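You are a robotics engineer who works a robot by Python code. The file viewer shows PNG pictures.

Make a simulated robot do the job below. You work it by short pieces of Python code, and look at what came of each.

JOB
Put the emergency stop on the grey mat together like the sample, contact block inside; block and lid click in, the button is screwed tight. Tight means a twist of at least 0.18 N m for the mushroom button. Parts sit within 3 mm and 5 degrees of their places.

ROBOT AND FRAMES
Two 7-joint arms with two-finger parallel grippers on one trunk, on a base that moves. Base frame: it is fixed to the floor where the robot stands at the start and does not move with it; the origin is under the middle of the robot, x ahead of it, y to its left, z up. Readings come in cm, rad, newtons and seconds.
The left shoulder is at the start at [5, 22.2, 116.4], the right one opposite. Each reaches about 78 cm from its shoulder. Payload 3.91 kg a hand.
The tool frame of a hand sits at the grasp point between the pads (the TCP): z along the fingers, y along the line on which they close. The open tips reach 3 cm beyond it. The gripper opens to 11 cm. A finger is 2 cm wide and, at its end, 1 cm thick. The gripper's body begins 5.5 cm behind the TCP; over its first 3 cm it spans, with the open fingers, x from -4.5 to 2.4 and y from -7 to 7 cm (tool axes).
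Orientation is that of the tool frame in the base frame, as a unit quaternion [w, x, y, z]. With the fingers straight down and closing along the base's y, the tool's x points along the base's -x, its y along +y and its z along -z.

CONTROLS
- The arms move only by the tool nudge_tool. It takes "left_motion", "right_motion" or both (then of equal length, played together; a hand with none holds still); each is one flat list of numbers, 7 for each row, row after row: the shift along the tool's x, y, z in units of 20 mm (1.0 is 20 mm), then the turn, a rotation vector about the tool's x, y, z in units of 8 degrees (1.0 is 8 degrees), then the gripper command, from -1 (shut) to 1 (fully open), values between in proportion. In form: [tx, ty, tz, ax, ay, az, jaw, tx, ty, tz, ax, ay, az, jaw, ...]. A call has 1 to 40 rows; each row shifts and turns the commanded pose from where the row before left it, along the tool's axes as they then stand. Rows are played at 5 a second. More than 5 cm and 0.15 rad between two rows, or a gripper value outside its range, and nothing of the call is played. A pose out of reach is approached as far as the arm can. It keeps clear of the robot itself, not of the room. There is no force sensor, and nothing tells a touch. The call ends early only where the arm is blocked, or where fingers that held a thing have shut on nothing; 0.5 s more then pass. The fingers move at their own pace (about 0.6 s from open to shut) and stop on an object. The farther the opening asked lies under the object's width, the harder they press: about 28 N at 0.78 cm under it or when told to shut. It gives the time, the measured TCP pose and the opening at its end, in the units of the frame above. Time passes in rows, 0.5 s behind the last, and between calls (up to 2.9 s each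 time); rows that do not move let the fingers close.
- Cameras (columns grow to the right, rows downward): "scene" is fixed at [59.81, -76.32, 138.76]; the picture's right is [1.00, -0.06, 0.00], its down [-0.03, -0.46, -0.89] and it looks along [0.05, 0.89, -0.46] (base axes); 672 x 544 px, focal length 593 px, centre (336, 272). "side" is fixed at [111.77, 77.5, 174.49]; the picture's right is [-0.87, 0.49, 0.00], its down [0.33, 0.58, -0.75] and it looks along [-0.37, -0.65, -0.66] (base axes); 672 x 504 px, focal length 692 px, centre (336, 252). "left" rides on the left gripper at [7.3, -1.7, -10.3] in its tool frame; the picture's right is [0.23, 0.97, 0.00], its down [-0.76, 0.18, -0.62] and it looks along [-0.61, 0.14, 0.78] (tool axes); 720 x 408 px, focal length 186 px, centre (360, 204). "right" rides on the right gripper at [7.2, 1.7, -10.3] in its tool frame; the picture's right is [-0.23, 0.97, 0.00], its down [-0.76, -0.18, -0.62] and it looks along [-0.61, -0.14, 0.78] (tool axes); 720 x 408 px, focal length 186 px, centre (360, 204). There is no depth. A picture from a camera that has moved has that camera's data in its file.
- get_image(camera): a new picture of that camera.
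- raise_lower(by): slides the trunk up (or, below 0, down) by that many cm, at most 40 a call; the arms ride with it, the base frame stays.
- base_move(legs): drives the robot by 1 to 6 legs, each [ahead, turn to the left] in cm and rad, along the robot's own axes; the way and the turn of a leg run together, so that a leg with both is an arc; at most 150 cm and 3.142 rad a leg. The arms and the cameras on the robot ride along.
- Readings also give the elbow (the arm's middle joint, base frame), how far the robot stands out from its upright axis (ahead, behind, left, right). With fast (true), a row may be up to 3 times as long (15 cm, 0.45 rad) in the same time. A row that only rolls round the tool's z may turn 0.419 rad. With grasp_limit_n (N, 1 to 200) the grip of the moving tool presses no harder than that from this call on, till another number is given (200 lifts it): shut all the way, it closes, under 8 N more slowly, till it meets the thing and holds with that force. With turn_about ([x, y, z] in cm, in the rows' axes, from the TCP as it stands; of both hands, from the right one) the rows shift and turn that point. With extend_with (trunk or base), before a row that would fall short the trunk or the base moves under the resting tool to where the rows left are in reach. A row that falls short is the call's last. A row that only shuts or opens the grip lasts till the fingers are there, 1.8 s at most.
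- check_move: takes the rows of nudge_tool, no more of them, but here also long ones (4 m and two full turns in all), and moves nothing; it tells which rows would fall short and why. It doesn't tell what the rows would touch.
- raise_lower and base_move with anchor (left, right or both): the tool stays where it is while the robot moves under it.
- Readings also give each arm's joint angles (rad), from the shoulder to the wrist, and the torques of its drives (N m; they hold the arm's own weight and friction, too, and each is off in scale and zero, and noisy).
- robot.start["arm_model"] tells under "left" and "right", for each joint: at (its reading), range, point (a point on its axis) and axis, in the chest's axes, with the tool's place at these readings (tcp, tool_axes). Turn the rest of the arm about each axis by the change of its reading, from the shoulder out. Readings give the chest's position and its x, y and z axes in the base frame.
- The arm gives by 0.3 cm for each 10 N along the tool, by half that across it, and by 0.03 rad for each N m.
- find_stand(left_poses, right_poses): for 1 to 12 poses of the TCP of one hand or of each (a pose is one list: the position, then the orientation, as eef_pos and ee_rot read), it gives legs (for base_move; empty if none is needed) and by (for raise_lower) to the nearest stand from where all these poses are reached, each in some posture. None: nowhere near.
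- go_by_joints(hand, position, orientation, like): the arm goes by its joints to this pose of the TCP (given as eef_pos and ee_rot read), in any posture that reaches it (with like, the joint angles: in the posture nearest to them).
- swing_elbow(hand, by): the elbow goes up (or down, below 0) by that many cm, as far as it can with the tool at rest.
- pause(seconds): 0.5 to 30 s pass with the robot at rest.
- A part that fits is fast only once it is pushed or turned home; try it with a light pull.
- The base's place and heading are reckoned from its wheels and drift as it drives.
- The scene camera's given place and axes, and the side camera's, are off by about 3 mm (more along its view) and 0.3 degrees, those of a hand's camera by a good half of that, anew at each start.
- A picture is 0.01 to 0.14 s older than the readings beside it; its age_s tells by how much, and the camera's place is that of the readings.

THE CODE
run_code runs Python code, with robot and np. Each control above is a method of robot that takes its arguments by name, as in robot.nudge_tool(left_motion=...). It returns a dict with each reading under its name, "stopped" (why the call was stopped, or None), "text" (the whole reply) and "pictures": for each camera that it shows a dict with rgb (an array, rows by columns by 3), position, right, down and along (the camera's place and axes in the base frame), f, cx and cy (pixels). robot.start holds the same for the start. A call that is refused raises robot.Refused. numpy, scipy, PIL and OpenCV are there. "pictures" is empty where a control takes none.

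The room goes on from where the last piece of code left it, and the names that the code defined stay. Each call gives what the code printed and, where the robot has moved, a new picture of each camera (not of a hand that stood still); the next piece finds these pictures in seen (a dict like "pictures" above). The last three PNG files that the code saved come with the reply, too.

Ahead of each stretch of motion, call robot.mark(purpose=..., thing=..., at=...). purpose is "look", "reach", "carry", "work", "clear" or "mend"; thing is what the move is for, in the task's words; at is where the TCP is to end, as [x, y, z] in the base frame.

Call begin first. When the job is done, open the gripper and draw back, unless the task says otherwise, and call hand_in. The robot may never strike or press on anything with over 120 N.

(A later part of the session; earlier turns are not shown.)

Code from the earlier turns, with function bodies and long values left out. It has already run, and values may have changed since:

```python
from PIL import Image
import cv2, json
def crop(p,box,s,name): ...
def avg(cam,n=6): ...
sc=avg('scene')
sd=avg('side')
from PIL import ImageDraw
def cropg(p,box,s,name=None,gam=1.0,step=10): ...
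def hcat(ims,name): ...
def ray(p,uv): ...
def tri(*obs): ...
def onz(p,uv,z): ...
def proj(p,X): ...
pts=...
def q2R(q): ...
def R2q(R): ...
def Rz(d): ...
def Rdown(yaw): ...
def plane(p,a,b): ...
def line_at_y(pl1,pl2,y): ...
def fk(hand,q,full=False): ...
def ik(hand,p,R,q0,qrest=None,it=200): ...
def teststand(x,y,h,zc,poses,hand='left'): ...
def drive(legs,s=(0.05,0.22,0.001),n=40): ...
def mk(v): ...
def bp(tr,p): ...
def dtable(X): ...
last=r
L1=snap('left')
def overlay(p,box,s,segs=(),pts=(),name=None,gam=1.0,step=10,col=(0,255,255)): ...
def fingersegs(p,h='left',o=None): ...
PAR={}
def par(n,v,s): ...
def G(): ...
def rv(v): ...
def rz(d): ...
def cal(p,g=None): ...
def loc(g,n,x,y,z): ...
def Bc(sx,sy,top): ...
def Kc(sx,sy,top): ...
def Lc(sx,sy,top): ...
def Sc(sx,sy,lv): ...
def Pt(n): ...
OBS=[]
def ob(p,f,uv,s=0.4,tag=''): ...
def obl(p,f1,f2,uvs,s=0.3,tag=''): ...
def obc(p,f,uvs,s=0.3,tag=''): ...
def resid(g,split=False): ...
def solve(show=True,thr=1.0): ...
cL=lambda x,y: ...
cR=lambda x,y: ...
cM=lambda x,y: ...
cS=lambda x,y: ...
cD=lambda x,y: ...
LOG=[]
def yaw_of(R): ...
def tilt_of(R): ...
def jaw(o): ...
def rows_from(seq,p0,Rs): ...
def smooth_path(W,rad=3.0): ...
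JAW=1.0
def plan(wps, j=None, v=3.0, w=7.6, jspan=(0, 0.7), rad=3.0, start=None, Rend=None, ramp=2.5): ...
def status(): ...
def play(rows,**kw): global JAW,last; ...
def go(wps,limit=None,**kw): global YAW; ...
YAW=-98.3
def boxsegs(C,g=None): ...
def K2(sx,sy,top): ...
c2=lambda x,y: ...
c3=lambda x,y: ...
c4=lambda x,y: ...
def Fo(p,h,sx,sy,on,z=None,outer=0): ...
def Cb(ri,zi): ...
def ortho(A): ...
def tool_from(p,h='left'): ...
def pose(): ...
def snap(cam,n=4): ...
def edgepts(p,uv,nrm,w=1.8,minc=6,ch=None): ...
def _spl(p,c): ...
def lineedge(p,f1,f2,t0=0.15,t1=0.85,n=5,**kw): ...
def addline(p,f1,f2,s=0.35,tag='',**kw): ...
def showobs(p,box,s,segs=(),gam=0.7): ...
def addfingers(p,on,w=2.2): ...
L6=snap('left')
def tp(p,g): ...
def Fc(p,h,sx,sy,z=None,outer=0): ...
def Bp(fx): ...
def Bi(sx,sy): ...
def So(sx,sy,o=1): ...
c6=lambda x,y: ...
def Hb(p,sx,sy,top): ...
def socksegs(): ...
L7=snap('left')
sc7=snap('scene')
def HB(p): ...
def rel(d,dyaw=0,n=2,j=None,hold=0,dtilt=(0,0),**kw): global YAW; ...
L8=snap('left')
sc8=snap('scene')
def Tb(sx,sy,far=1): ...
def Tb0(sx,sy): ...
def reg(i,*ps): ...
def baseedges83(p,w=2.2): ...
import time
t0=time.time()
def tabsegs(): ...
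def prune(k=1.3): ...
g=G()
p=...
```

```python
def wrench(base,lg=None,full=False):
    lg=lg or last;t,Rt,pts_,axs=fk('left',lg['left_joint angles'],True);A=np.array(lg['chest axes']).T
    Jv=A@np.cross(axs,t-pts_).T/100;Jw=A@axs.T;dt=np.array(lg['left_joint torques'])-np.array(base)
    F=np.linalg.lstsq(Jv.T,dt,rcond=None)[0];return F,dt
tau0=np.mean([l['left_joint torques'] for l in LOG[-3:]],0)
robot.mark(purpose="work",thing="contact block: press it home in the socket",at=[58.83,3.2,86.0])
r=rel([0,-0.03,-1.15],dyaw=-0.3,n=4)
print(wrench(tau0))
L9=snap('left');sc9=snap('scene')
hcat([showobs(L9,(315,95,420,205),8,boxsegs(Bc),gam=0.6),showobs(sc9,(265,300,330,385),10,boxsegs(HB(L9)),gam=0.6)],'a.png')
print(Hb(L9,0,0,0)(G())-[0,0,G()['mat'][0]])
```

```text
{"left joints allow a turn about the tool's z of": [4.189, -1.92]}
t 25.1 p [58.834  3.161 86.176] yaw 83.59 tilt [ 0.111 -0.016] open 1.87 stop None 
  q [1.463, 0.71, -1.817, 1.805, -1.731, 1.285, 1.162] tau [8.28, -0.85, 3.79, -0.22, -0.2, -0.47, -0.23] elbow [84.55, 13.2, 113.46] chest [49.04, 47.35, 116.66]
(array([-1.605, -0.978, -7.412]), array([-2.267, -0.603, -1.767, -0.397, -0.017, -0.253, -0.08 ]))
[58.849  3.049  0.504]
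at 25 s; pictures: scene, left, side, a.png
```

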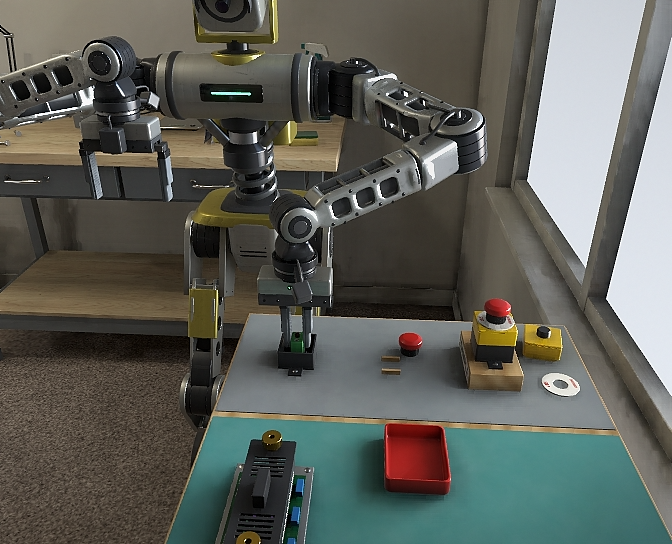

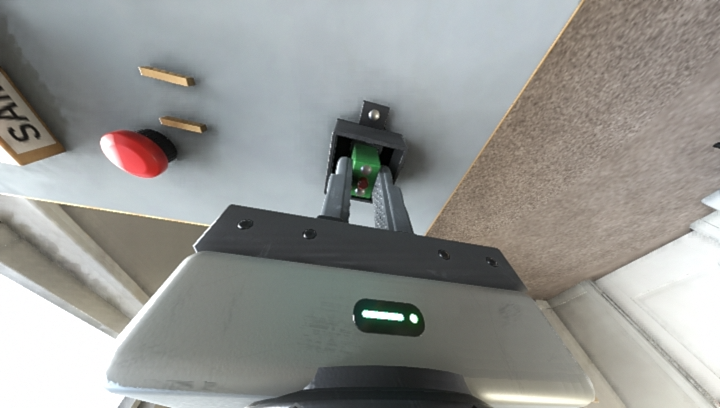

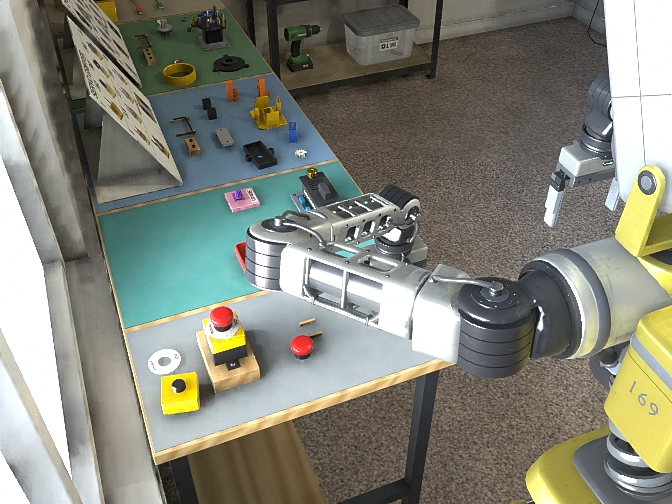

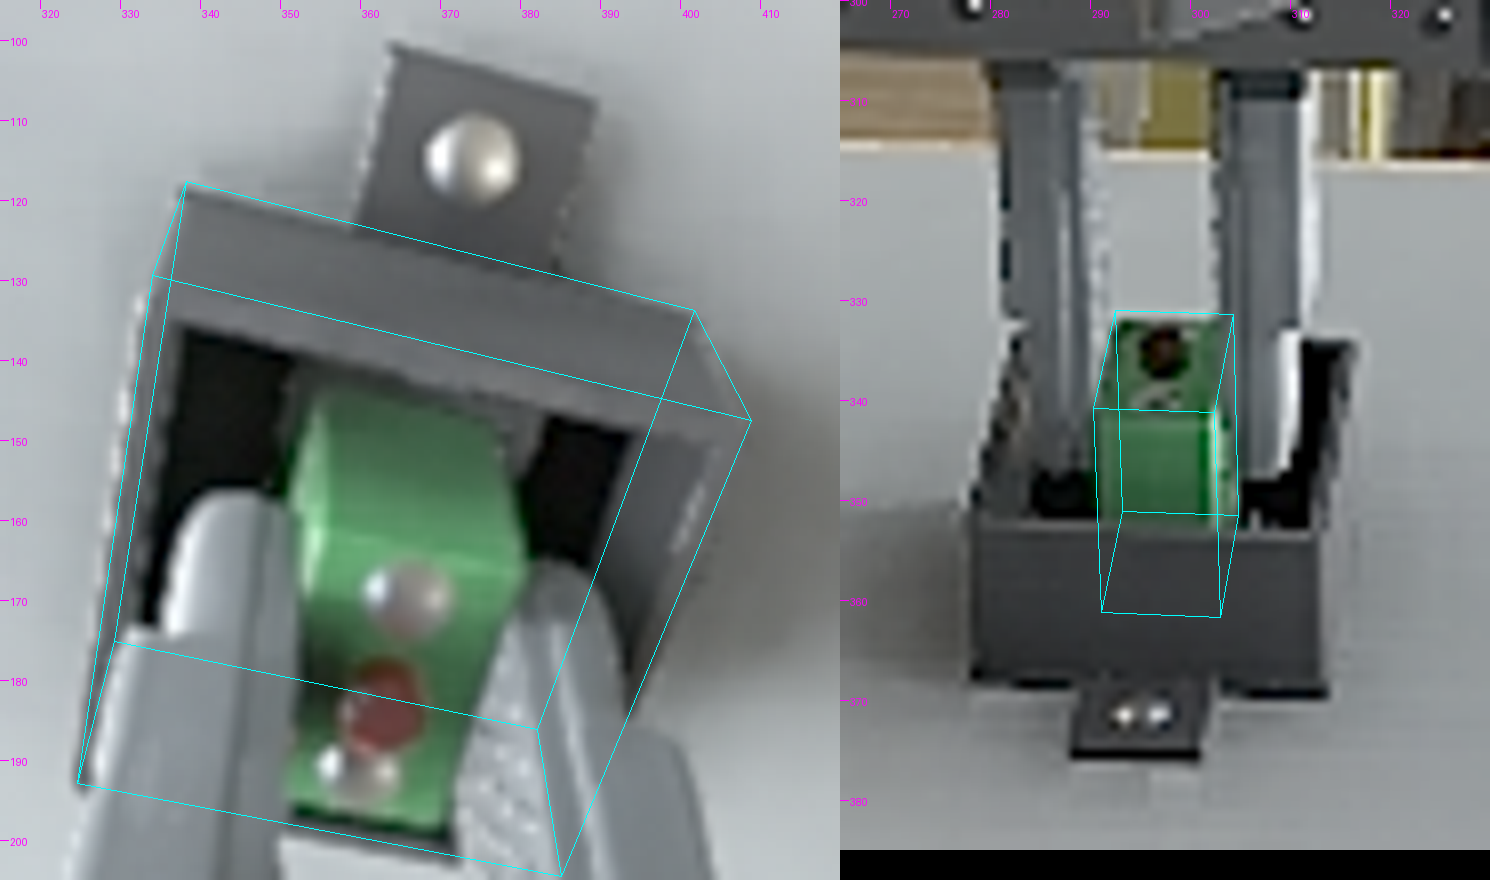

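```python
def fkw(lg=None):
    lg=lg or last;t,R=fk('left',lg['left_joint angles']);A=np.array(lg['chest axes']).T;return A@t+lg['chest position']
print(fkw(),last['left_eef_pos'])
r=rel([0,0,-0.65],n=3)
print(wrench(tau0),fkw(),last['left_eef_pos'])
L10=snap('left');sc10=snap('scene')
hcat([showobs(L10,(315,95,420,205),8,boxsegs(Bc),gam=0.6),showobs(sc10,(265,300,330,385),10,boxsegs(HB(L9)),gam=0.6)],'a.png')
print(Hb(L10,0,0,0)(G())-[0,0,G()['mat'][0]])
```

```text
[58.854  3.199 86.187] [58.89, 3.27, 86.07]
{"left joints allow a turn about the tool's z of": [4.189, -1.92]}
t 25.9 p [58.819  3.219 86.1  ] yaw 83.61 tilt [ 0.156 -0.138] open 1.87 stop None 
  q [1.461, 0.709, -1.815, 1.799, -1.731, 1.286, 1.161] tau [4.5, -1.78, 1.49, -0.54, -0.65, -1.25, -0.16] elbow [84.55, 13.2, 113.46] chest [49.04, 47.61, 116.63]
(array([ -4.968,  -2.968, -19.342]), array([-6.047, -1.533, -4.067, -0.717, -0.467, -1.033, -0.01 ])) [58.895  3.286 86.17 ] [58.88, 3.27, 86.07]
[58.838  3.095  0.428]
at 26 s; pictures: scene, side, a.png
```

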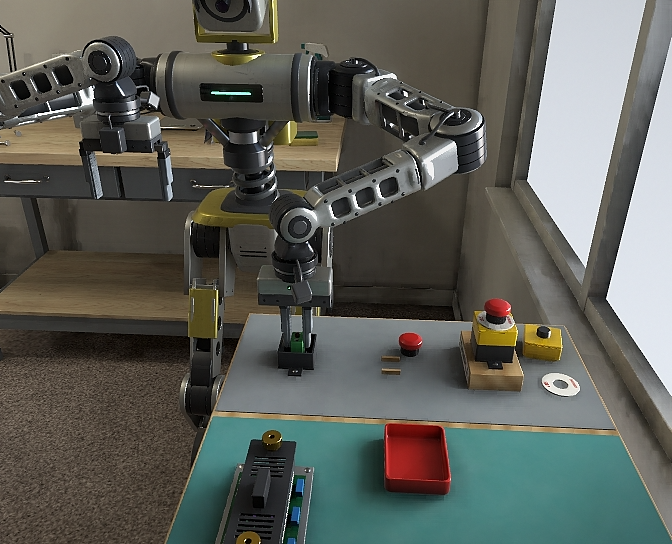

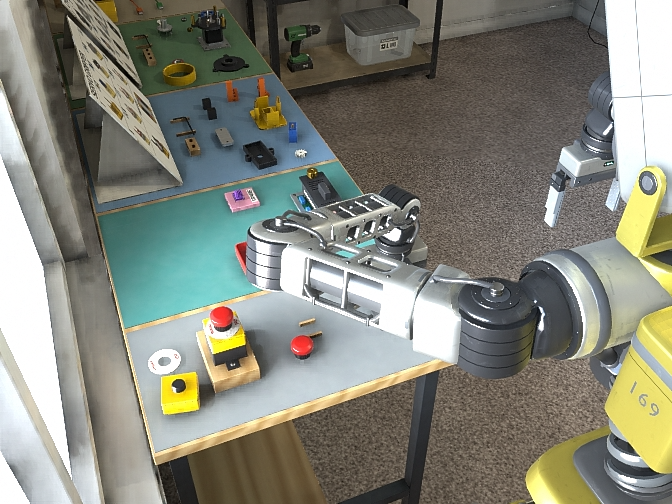

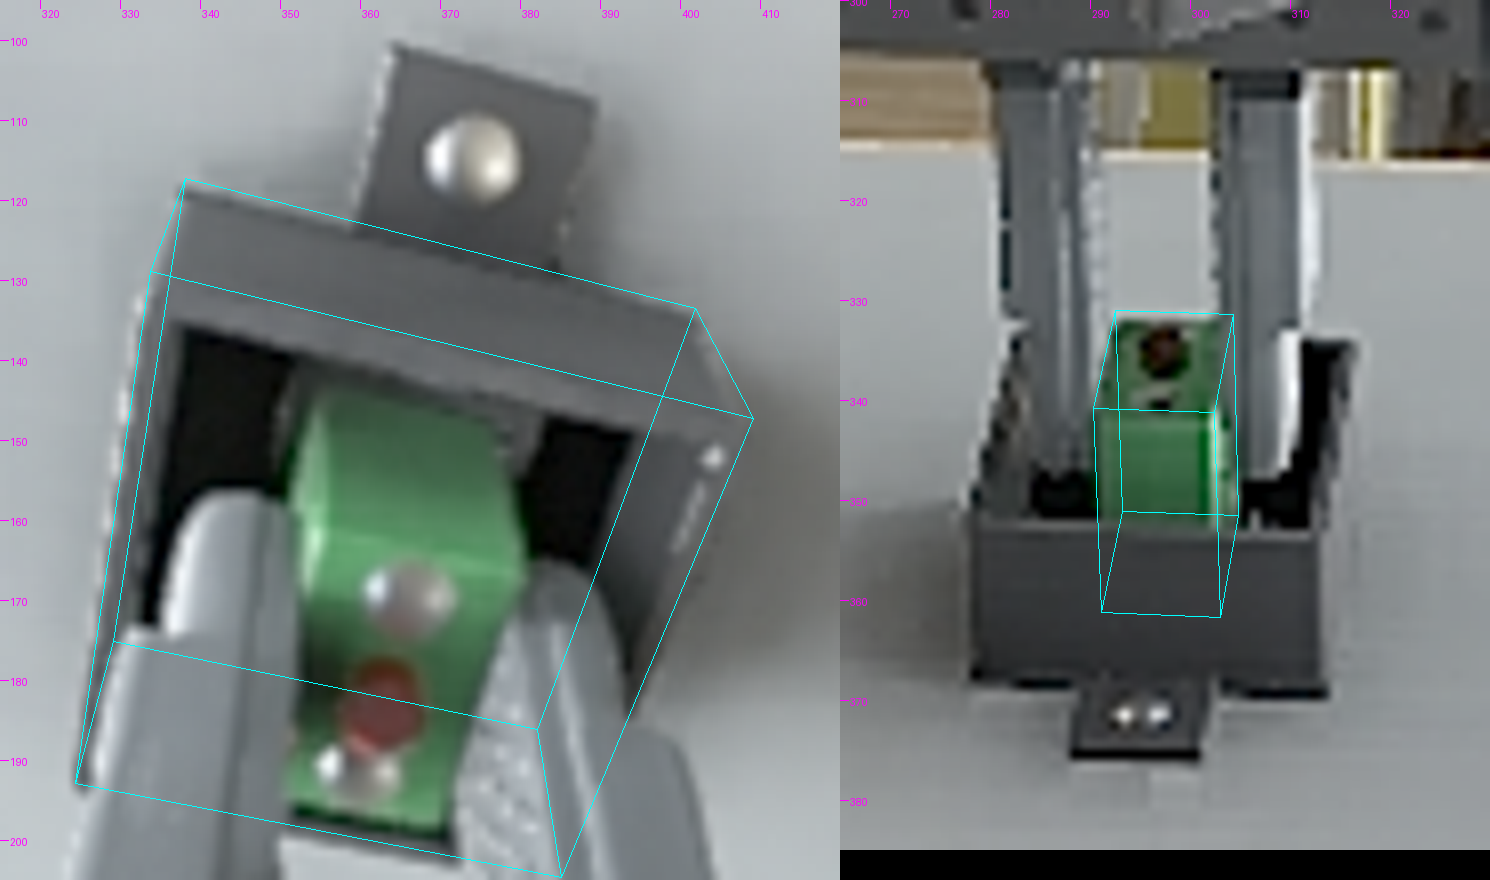

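```python
robot.mark(purpose="work",thing="contact block: light pull to check the click",at=[58.83,3.2,86.1])
r=rel([0,0,1.2],n=4)
print(wrench(tau0),fkw(),last['left_eef_pos'])
L11=snap('left');sc11=snap('scene')
def shift(pa,pb,box):
    f=lambda p:cv2.GaussianBlur(np.asarray(p['rgb'],np.float32).mean(2),(0,0),0.7)
    a=f(pa)[box[1]:box[3],box[0]:box[2]];W=np.array([[1,0,box[0]],[0,1,box[1]]],np.float32)
    cc,W=cv2.findTransformECC(a,f(pb),W,cv2.MOTION_TRANSLATION,(3,100,1e-5),None,1);return W[:,2]-box[:2],round(cc,3)
for nm,a,b in (('9-10',L9,L10),('10-11',L10,L11),('8-9',L8,L9)): print(nm,'base',shift(a,b,(335,95,410,140)),'block',shift(a,b,(354,162,374,194)),'btn',shift(a,b,(90,120,190,185)))
print('scene',shift(sc10,sc11,(292,329,303,346)))
hcat([showobs(L11,(315,95,420,205),8,boxsegs(Bc),gam=0.6),showobs(sc11,(265,300,330,385),10,boxsegs(HB(L9)),gam=0.6)],'a.png')
```

```text
{"left joints allow a turn about the tool's z of": [4.189, -1.745]}
t 26.9 p [58.822  3.216 86.095] yaw 83.63 tilt [ 0.186 -0.098] open 1.87 stop None 
  q [1.463, 0.712, -1.813, 1.808, -1.733, 1.29, 1.166] tau [13.22, -1.04, 7.25, 1.57, 0.24, 0.06, -0.07] elbow [84.55, 13.2, 113.46] chest [49.07, 47.33, 116.54]
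(array([-0.22 ,  3.252,  8.99 ]), array([ 2.673, -0.793,  1.693,  1.393,  0.423,  0.277,  0.08 ])) [58.916  3.199 86.144] [58.88, 3.26, 86.06]
9-10 base (array([ 0.078, -0.001]), 0.999) block (array([0.016, 0.006]), 0.995) btn (array([ 0.528, -0.192]), 0.999)
10-11 base (array([0.002, 0.042]), 0.997) block (array([0.018, 0.012]), 0.999) btn (array([ 0.093, -0.088]), 1.0)
8-9 base (array([0.196, 3.238]), 0.984) block (array([-0.052, -0.058]), 0.993) btn (array([-9.729,  4.282]), 0.989)
scene (array([ 0.004, -0.002]), 0.999)
at 27 s; pictures: scene, side, a.png
```

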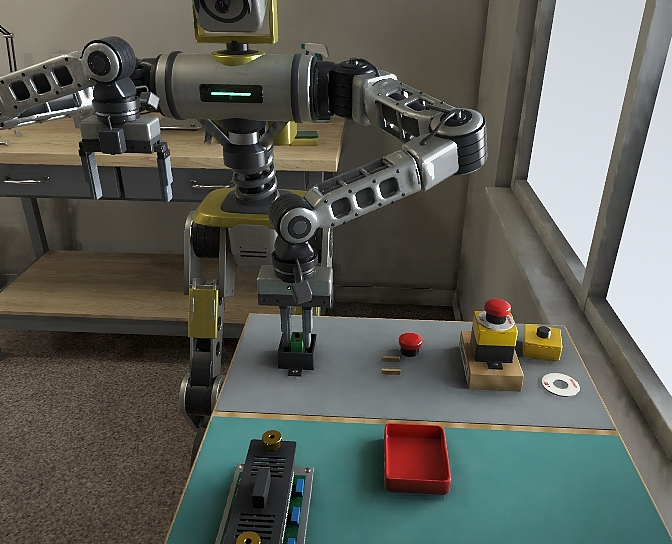

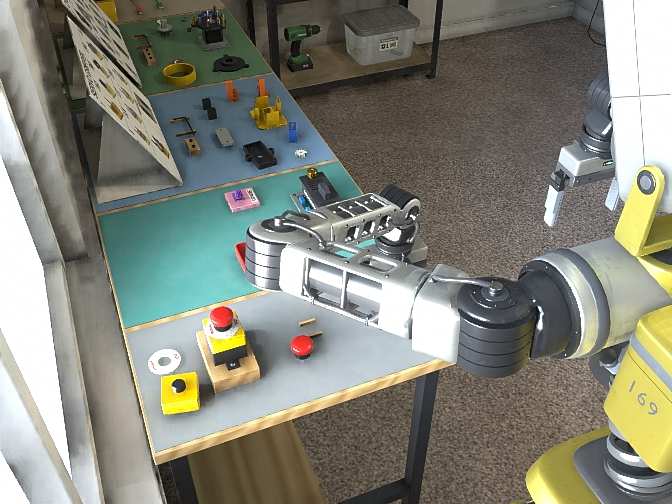

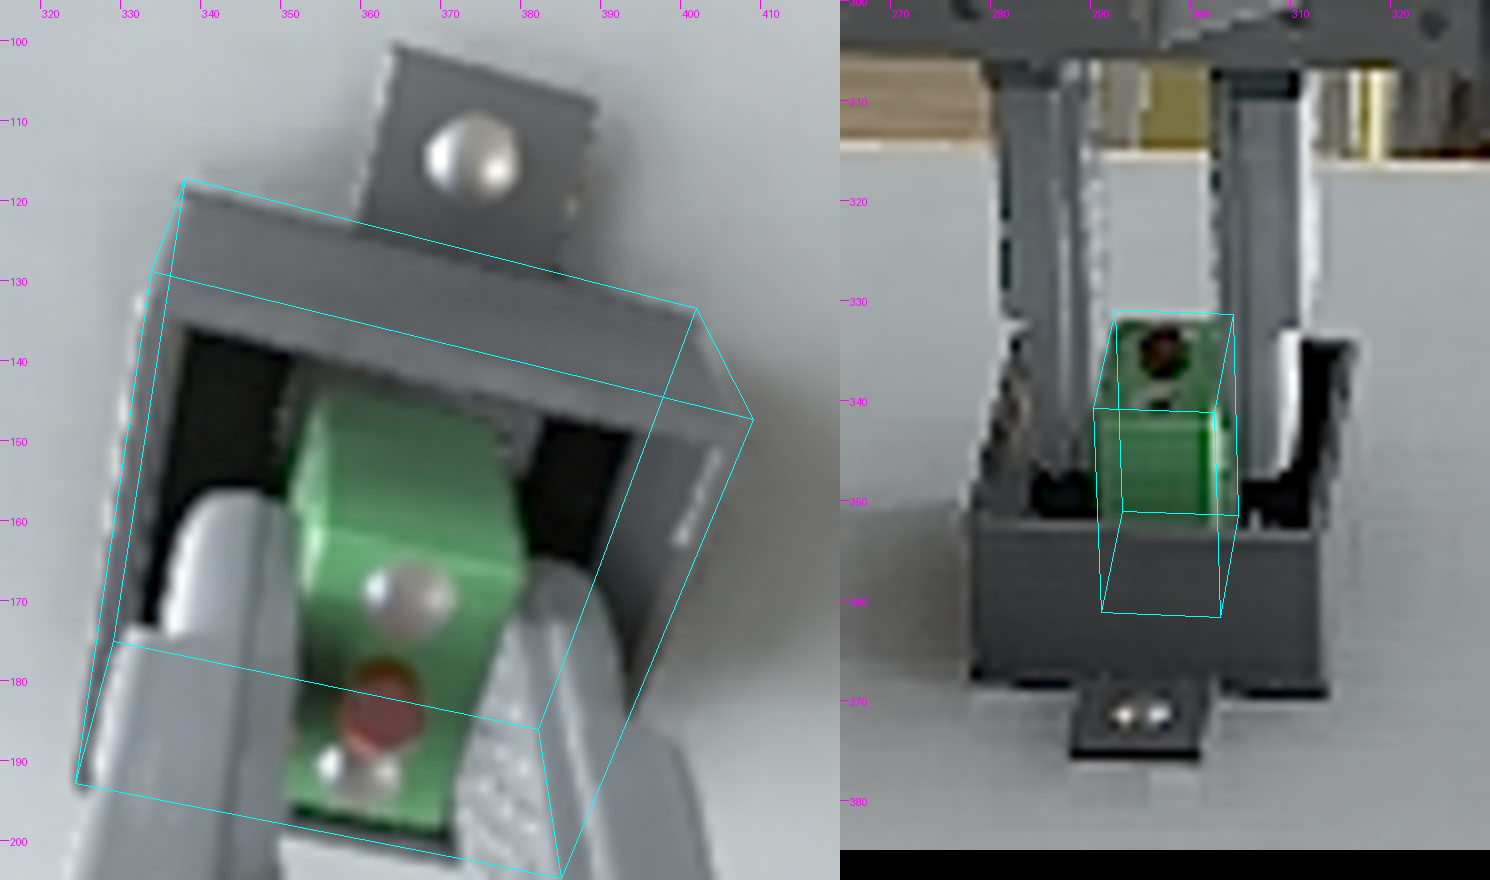

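```python
CMD=[np.array([58.82,3.14,86.38]),rv([-0.1,0,0])@Rdown(83.4)]
_play=play
def play(rows,**kw):
    r=_play(rows,**kw)
    for a in np.array(rows).reshape(-1,7):
        CMD[0]=CMD[0]+CMD[1]@a[:3]*2;CMD[1]=CMD[1]@rv(a[3:6]*8)
    print('  cmd',CMD[0],round(yaw_of(CMD[1]),2),tilt_of(CMD[1]));return r
def go(wps,limit=None,check=False,**kw):
    global YAW
    rows,seq=plan(wps,start=(CMD[0].copy(),CMD[1].copy()),**kw);assert len(rows)<=280,len(rows)//7
    if check:
        t=robot.check_move(left_motion=rows)['text'];assert t.startswith('every row'),t
    r=play(rows,**({} if limit is None else {'grasp_limit_n':limit}));YAW=wps[-1][3];return r
robot.mark(purpose="clear",thing="contact block",at=[58.82,3.14,90])
r=play([0,0,0,0,0,0,jaw(2.65)])
robot.mark(purpose="reach",thing="lid",at=[99.63,3.43,84.45])
r=go([[58.82,3.14,94,83.4],[80,4.5,99,30],[99.63,3.43,99,-16],[99.63,3.43,88.2,-18.5]],j=jaw(7.6),jspan=(0.25,0.7),v=3.6,rad=4,check=True)
L12=snap('left');sc12=snap('scene');sd12=snap('side')
hcat([showobs(L12,(240,70,430,215),6,boxsegs(Lc),gam=0.9),showobs(sc12,(510,280,590,400),6,boxsegs(Lc)+fingersegs(sc12),gam=0.9)],'a.png')
cropg(sc12,(265,315,330,385),10,'b.png',gam=0.6)
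```

```text
{"left joints allow a turn about the tool's z of": [4.189, -1.745]}
t 27.9 p [58.736  3.086 86.308] yaw 83.61 tilt [ 0.143 -0.153] open 2.54 stop None 
  q [1.466, 0.712, -1.812, 1.81, -1.73, 1.295, 1.164] tau [11.35, -0.6, 5.69, -0.05, -0.05, -0.11, -0.16] elbow [84.58, 13.2, 113.8] chest [49.07, 47.38, 116.57]
  cmd [58.82  3.14 86.38] 83.4 [ 0.  -0.1]
{"left joints allow a turn about the tool's z of": [1.047, -4.712]}
t 32.5 p [99.696  3.776 88.37 ] yaw -18.09 tilt [0.156 0.002] open 7.59 stop None 
  q [1.445, 1.518, -1.74, 1.426, -1.538, 1.276, -1.834] tau [6.02, 1.17, 5.39, -0.42, -0.06, -0.12, -0.12] elbow [99.22, 31.63, 115.45] chest [48.91, 47.33, 116.48]
  cmd [99.63  3.43 88.2 ] -18.5 [-0. -0.]
at 33 s; pictures: scene, left, side, a.png, b.png
```

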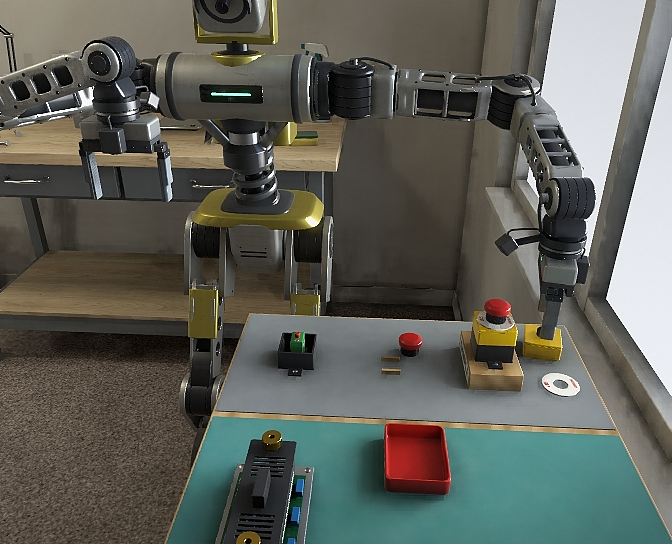

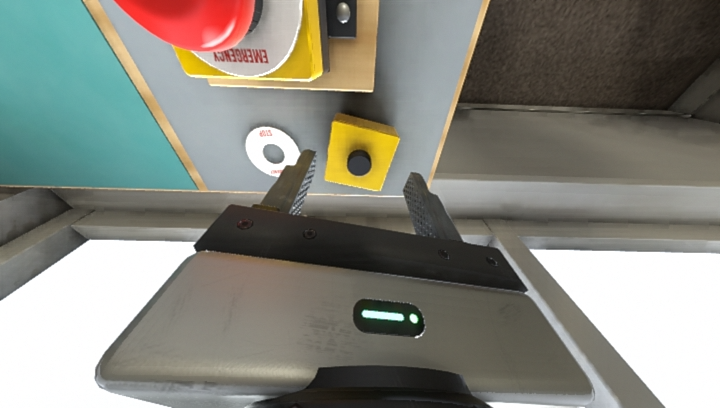

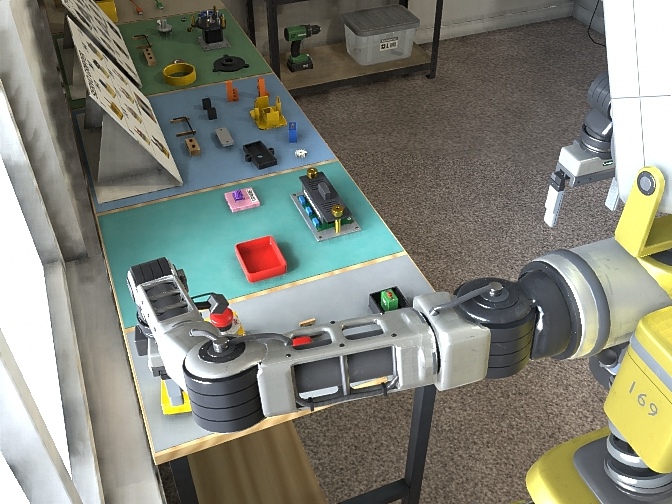

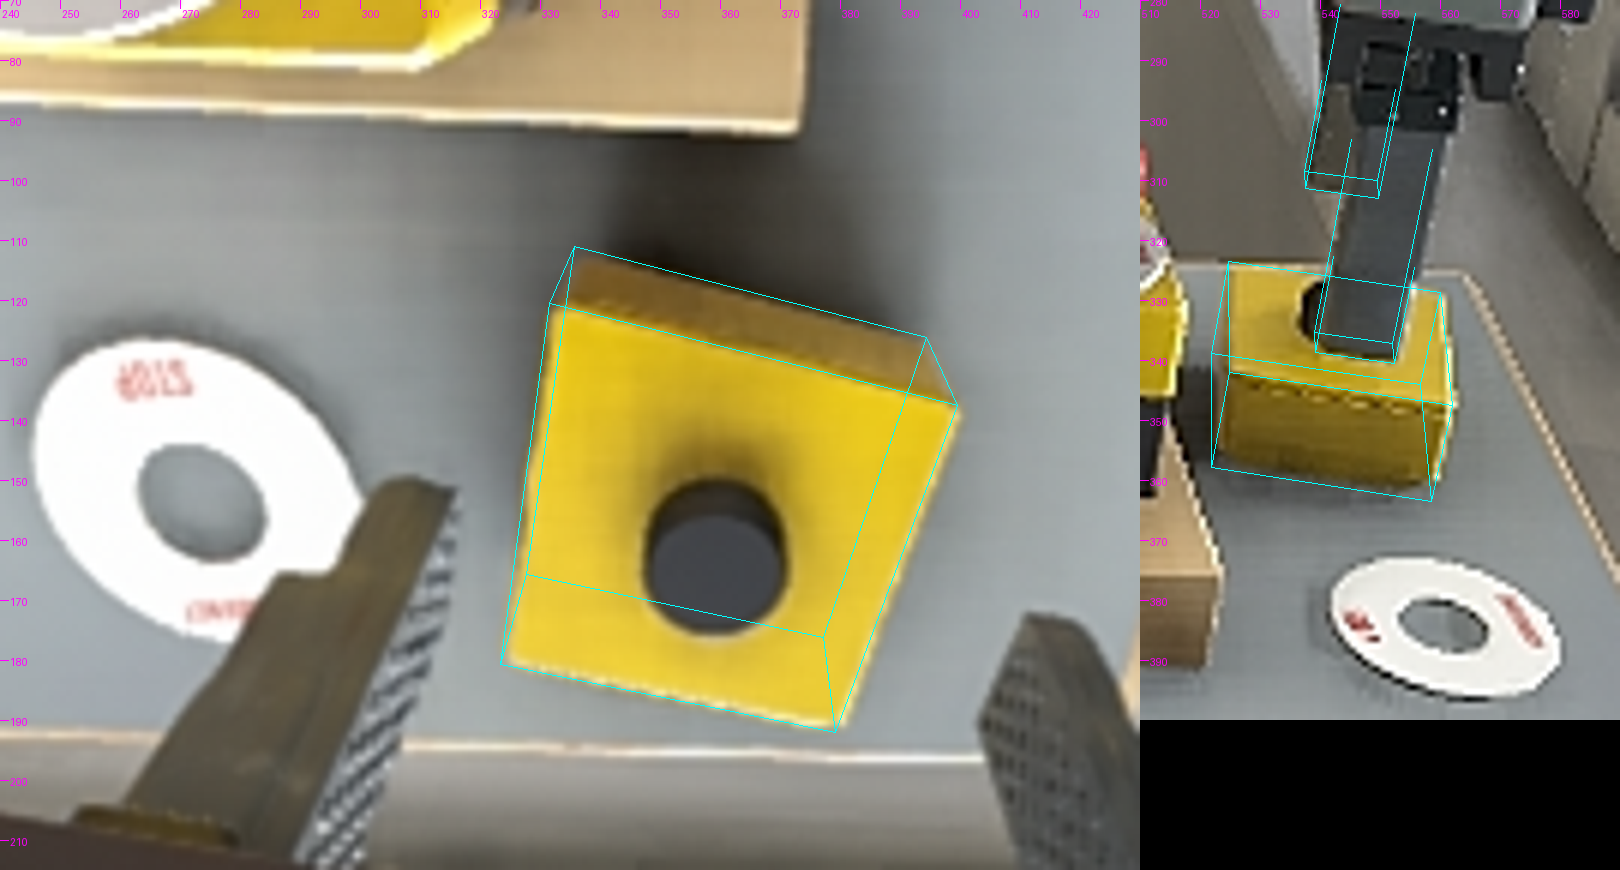

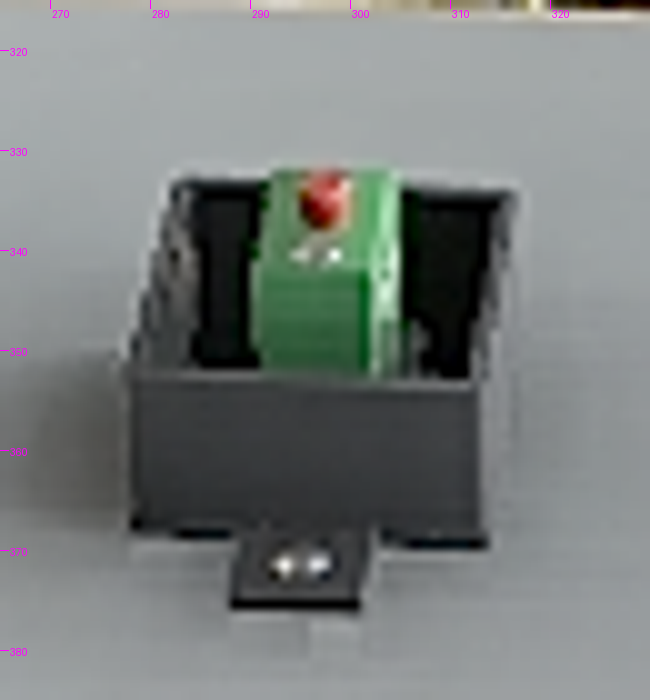

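```python
reg('L12',L12,sc12)
for a,b in [((-1,-1,1),(-1,1,1)),((-1,1,1),(1,1,1)),((1,1,1),(1,-1,1)),((1,-1,1),(-1,-1,1))]: addline(L12,Lc(*a),Lc(*b),n=6,tag='lid',minc=15)
def circedge(p,f,angs,**kw):
    c,rad=f(G());q=cal(p);a=np.radians(np.array(angs,float));E=np.c_[np.cos(a),np.sin(a),0*a];Y=c+rad*E
    uv=proj(q,Y);t=proj(q,Y+0.01*np.cross([0,0,1],E))-uv;t/=np.linalg.norm(t,axis=1)[:,None]
    return edgepts(p,uv,np.c_[-t[:,1],t[:,0]],**kw)
def addcirc(p,f,angs,s=0.35,tag='',**kw):
    e=circedge(p,f,angs,**kw)
    if len(e): obc(p,f,e,s,tag)
Stud=lambda g:(loc(g,'lid',0,0,g['liddim'][1]+g['liddim'][2]),g['liddim'][3]);Stud0=lambda g:(loc(g,'lid',0,0,g['liddim'][1]),g['liddim'][3])
PAR['liddim'][0][3]=1.0
addcirc(L12,Stud,range(-110,80,20),tag='stud',minc=15);addcirc(L12,Stud0,range(110,220,20),tag='stud',minc=15)
ob(sc,lambda g:Stud(g)[0],pts['lid stud top'][0]);ob(sd,lambda g:Stud(g)[0],pts['lid stud top'][1]);ob(L1,lambda g:Stud(g)[0],cM(1193,432))
d0=onz(cal(L12),(240+202/6,70+503/6),80.35)
par('disc',[d0[0],d0[1],0],np.array([5,5,.01]));par('discdim',[2.75,1.1,0.2],np.array([.3,.2,.08]))
Dout=lambda g:(loc(g,'disc',0,0,g['discdim'][2]),g['discdim'][0]);Din=lambda g:(loc(g,'disc',0,0,g['discdim'][2]),g['discdim'][1])
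addcirc(L12,Dout,range(120,350,15),tag='disc',w=2.5,minc=20);addcirc(L12,Din,range(0,360,30),tag='disc',minc=20)
for p in (sc,sd): addcirc(p,Dout,range(0,360,30),0.5,tag='disc',minc=20)
addline(L12,Sc(1,-1,2),Sc(1,1,2),t0=0.65,t1=0.95,n=4,s=0.7,w=3,minc=20)
solve(show=[],thr=9);prune()
solve(show=['t_left','r_left','base','basedim','lid','liddim','disc','discdim','n_L12','mat','smp','smpdim'],thr=1.2)
def topview(p,c,z,half=3.6,ppc=80,yaw=-6.7):
    q=cal(p);n=int(2*half*ppc);a=(np.arange(n)+.5)/ppc-half;X,Y=np.meshgrid(a,-a)
    W=np.stack([X,Y,0*X],-1)@rz(yaw).T+[c[0],c[1],z];uv=proj(q,W.reshape(-1,3)).reshape(n,n,2).astype(np.float32)-0.5
    im=Image.fromarray(np.clip(cv2.remap(np.asarray(p['rgb'],np.float32),uv[...,0],uv[...,1],cv2.INTER_CUBIC),0,255).astype(np.uint8))
    return im
def cross(im):
    im=im.copy();d=ImageDraw.Draw(im);n=im.width;d.line([(n/2,0),(n/2,n)],fill=(0,255,255));d.line([(0,n/2),(n,n/2)],fill=(0,255,255));return im
g=G();zs=g['mat'][0]+g['smpdim'][2]+0.2;zd=g['mat'][0]+0.2
hcat([cross(topview(p,g['smp'],zs,ppc=70)) for p in (L12,sc,sd)],'a.png')
hcat([cross(topview(p,g['disc'],zd,ppc=70)) for p in (L12,sc,sd)],'b.png')
showobs(L12,(160,0,430,215),5,boxsegs(Lc)+[[Sc(a,b,2)(g) for a,b in [(-1,-1),(1,-1),(1,1),(-1,1)]]],gam=0.9).save('c.png')
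print(tp(L12,g)[0],yaw_of(tp(L12,g)[1]))
```

```text
cost 397.0 n 576
pruned 3
t_left [-0.207  0.097 -0.449] +- [0.024 0.038 0.073]
r_left [-0.274 -0.135 -0.058] +- [0.104 0.086 0.064]
mat [80.217] +- [0.075]
base [58.827  3.053 -6.765] +- [0.026 0.032 0.145]
basedim [2.838 3.146] +- [0.009 0.036]
lid [ 99.598   3.443 -18.533] +- [0.065 0.047 0.228]
liddim [2.877 3.188 0.937 1.06 ] +- [0.012 0.045 0.037 0.012]
smp [89.689 -0.543 -6.416] +- [0.049 0.044 0.307]
smpdim [3.035 6.037 8.749] +- [0.05  0.049 0.049]
n_L12 [ 0.004 -0.031  0.011 -0.03  -0.005  0.023] +- [0.048 0.046 0.049 0.066 0.066 0.067]
disc [99.542 -5.714  0.   ] +- [0.064 0.057 0.01 ]
discdim [2.825 1.113 0.159] +- [0.013 0.012 0.044]
cost 364.7 n 573
[99.701  3.743 88.382] -18.06521438203099
at 33 s; pictures: a.png, b.png, c.png
```

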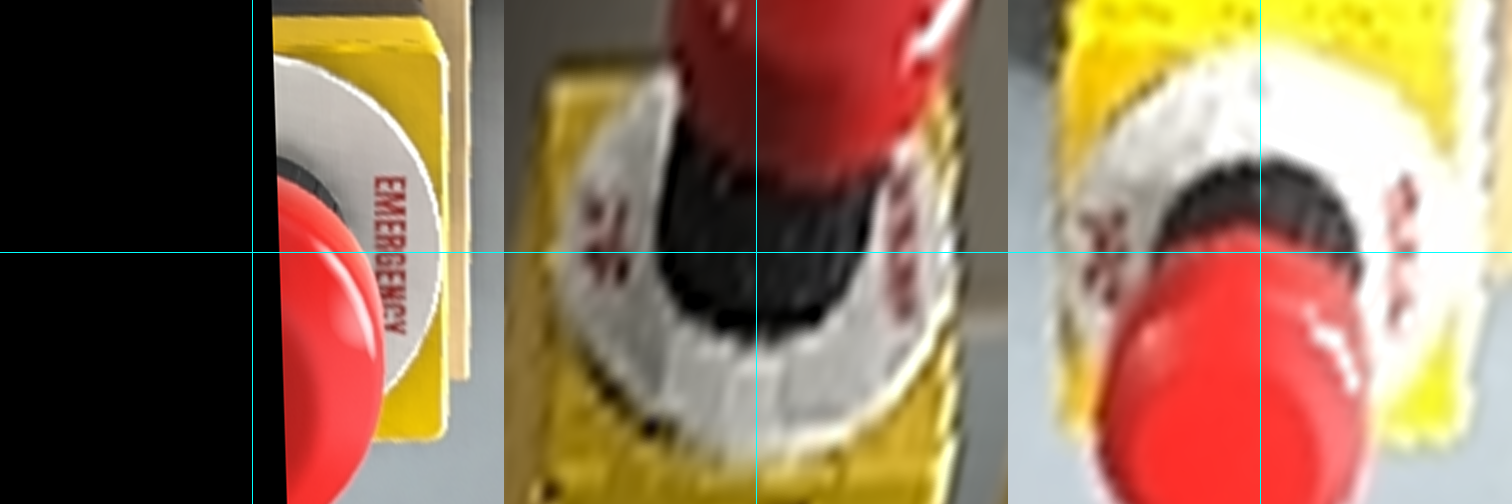

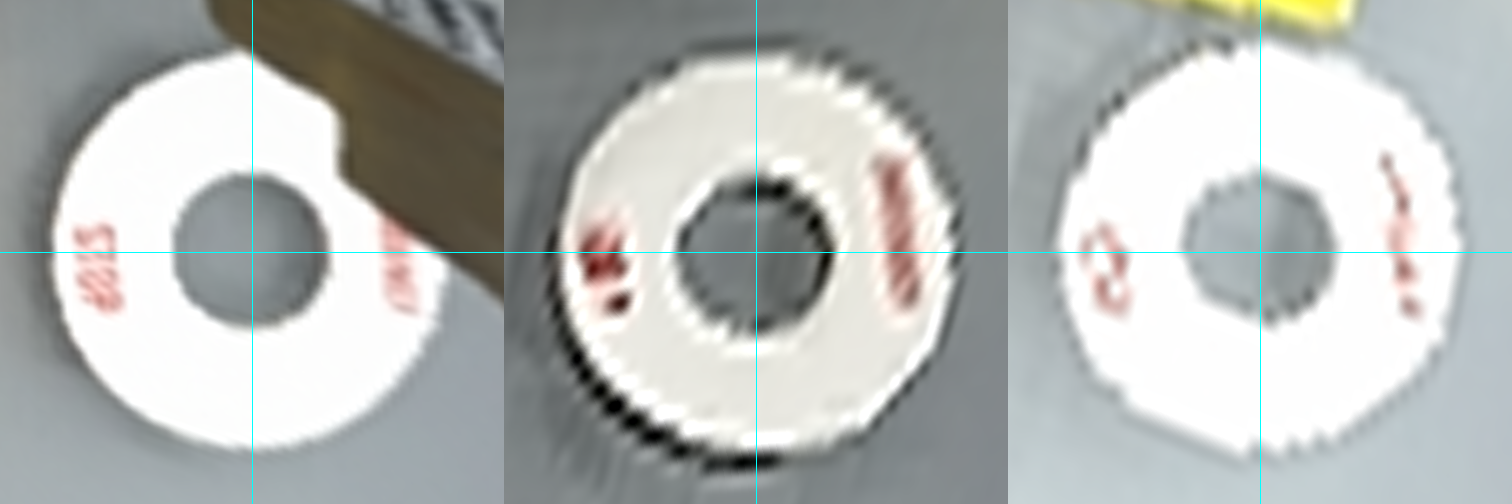

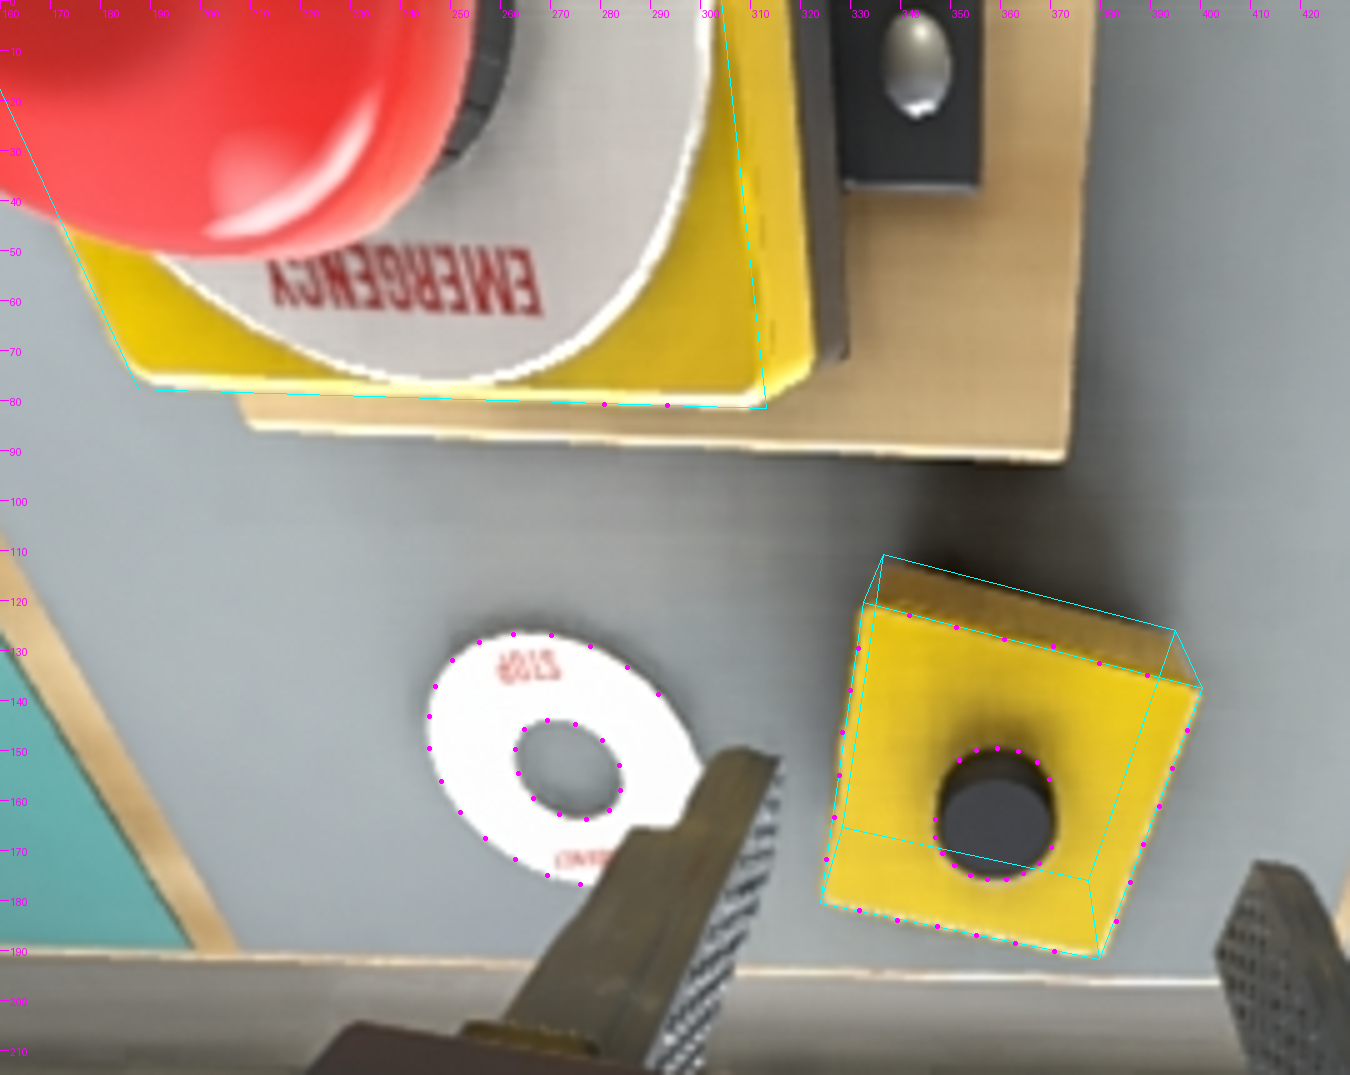

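```python
r=go([[99.56,3.27,84.35,-18.75]],v=1.4,ramp=2)
L13=snap('left');sc13=snap('scene')
hcat([showobs(L13,(280,90,440,225),6,boxsegs(Lc),gam=0.9),showobs(sc13,(470,250,600,400),6,boxsegs(Lc)+fingersegs(sc13),gam=0.9)],'a.png')
```

```text
{"left joints allow a turn about the tool's z of": [1.047, -4.712]}
t 34.0 p [99.626  3.453 84.448] yaw -18.58 tilt [ 0.129 -0.106] open 7.59 stop None 
  q [1.36, 1.463, -1.78, 1.365, -1.508, 1.155, -1.854] tau [5.49, 1.64, 4.93, -0.87, 0.03, -0.25, -0.19] elbow [98.53, 30.0, 114.81] chest [48.91, 47.34, 116.48]
  cmd [99.56  3.27 84.35] -18.75 [-0. -0.]
at 34 s; pictures: scene, left, side, a.png
```

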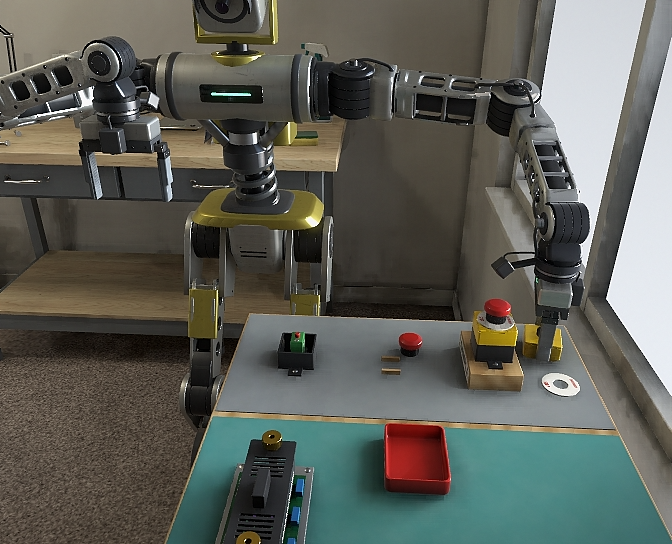

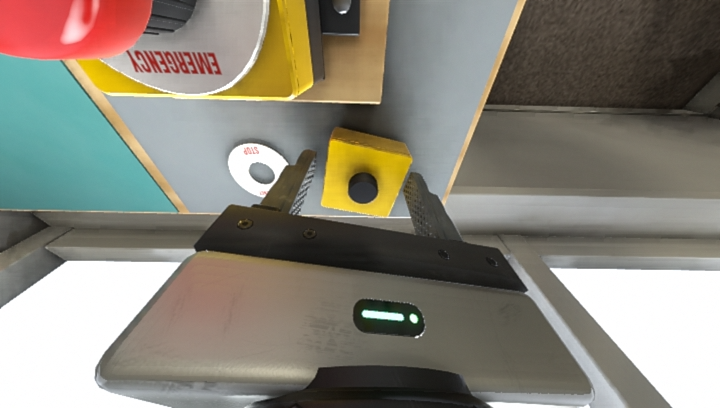

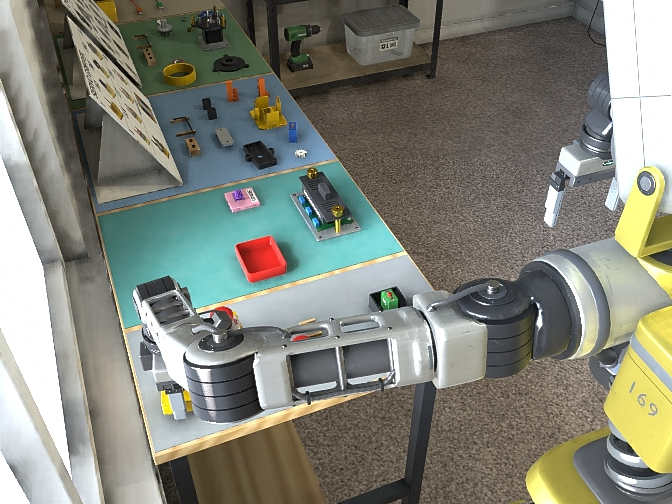

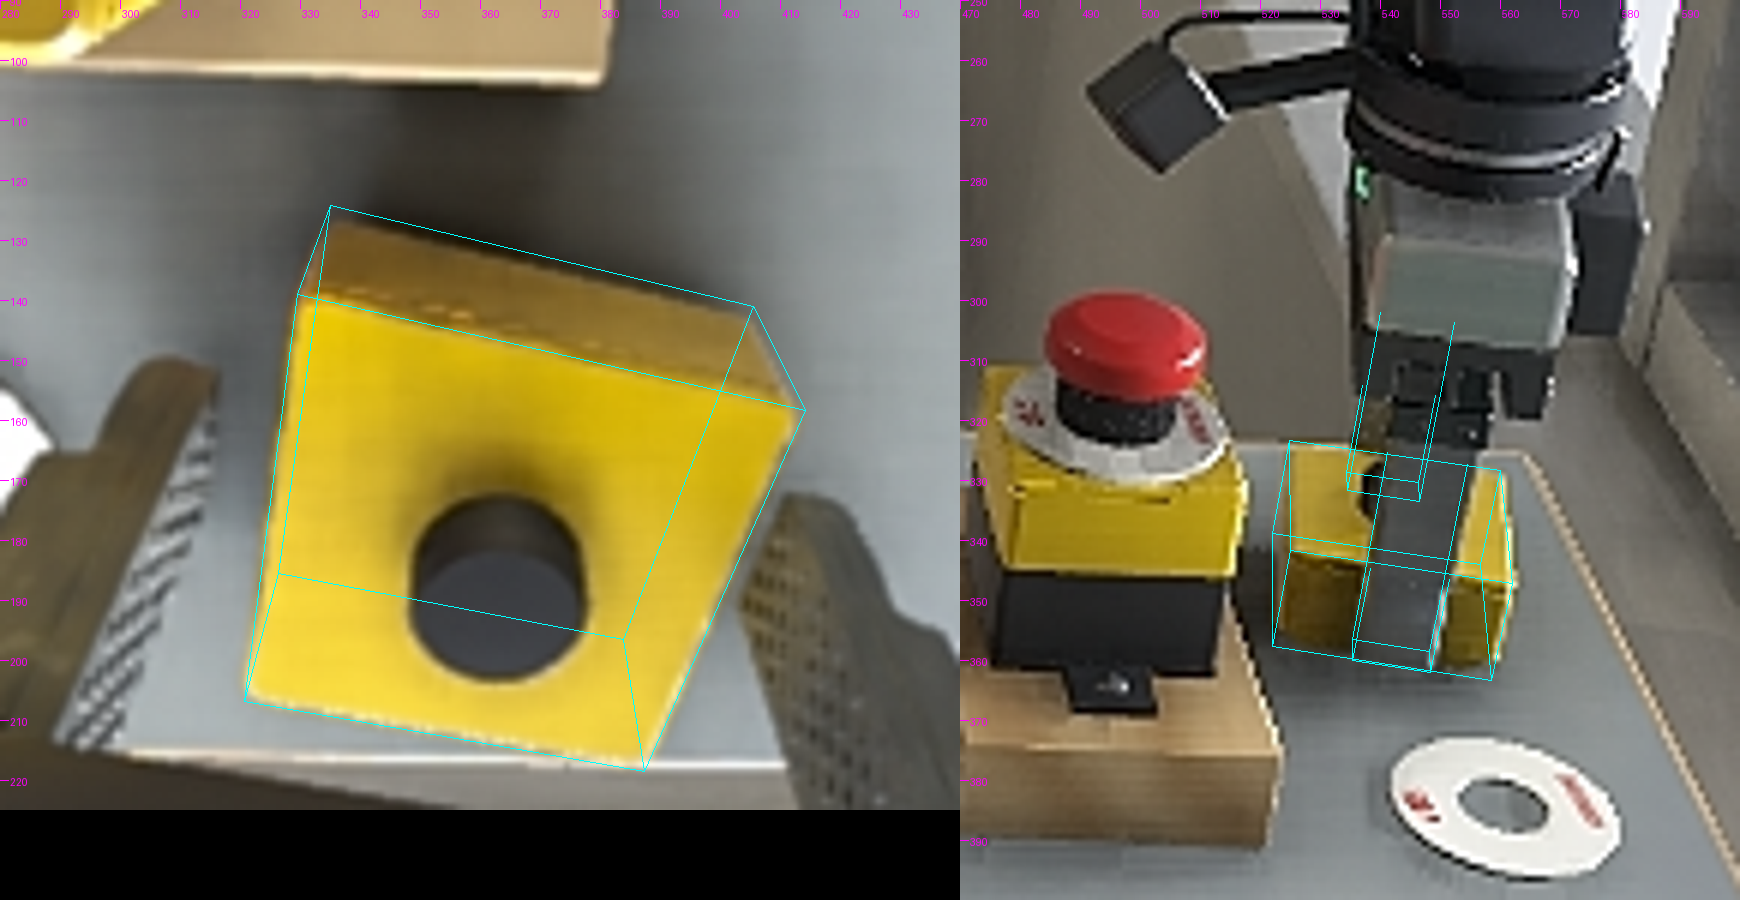

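```python
r=play([0,0,0,0,0,0,-1])
L14=snap('left')
assert 5.1<last['left_opening']<5.9
robot.mark(purpose="carry",thing="lid",at=[58.83,3.05,87.1])
r=go([[99.56,3.27,99.8,-18.75],[84,3.3,99.8,-14],[58.83,3.05,95,-6.75],[58.83,3.05,89.3,-6.75]],v=3.4,rad=3.5,check=True)
L15=snap('left');sc15=snap('scene');R15=snap('right')
print('lid in hand shift',shift(L14,L15,(340,165,385,210)),shift(L13,L14,(340,165,385,210)))
hcat([showobs(L15,(290,85,440,225),6,boxsegs(Bc)+tabsegs(),gam=0.8),showobs(sc15,(265,290,330,385),8,boxsegs(Bc)+fingersegs(sc15),gam=0.7)],'a.png')
showobs(R15,(485,85,625,185),8,boxsegs(Bc),gam=0.8).save('b.png')
```

```text
{"left joints allow a turn about the tool's z of": [1.047, -4.712]}
t 34.9 p [99.636  3.446 84.438] yaw -18.58 tilt [ 0.13  -0.087] open 5.73 stop None 
  q [1.36, 1.461, -1.78, 1.365, -1.508, 1.155, -1.855] tau [6.14, 1.88, 5.15, -0.61, -0.08, -0.1, -0.13] elbow [98.5, 29.69, 114.85] chest [48.9, 47.33, 116.48]
  cmd [99.56  3.27 84.35] -18.75 [-0. -0.]
{"left joints allow a turn about the tool's z of": [2.443, -3.491]}
t 39.3 p [58.868  3.028 89.171] yaw -6.48 tilt [0.069 0.11 ] open 5.73 stop None 
  q [1.44, 0.742, -1.674, 1.836, -1.714, 1.415, -0.424] tau [10.88, 0.48, 5.57, 0.36, -0.06, -0.19, -0.16] elbow [85.46, 13.68, 113.11] chest [48.98, 47.34, 116.38]
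  cmd [58.83  3.05 89.3 ] -6.75 [-0. -0.]
lid in hand shift (array([ 0.153, -0.11 ]), 0.993) (array([ 0.074, -0.08 ]), 0.997)
at 39 s; pictures: scene, left, side, a.png, b.png
```

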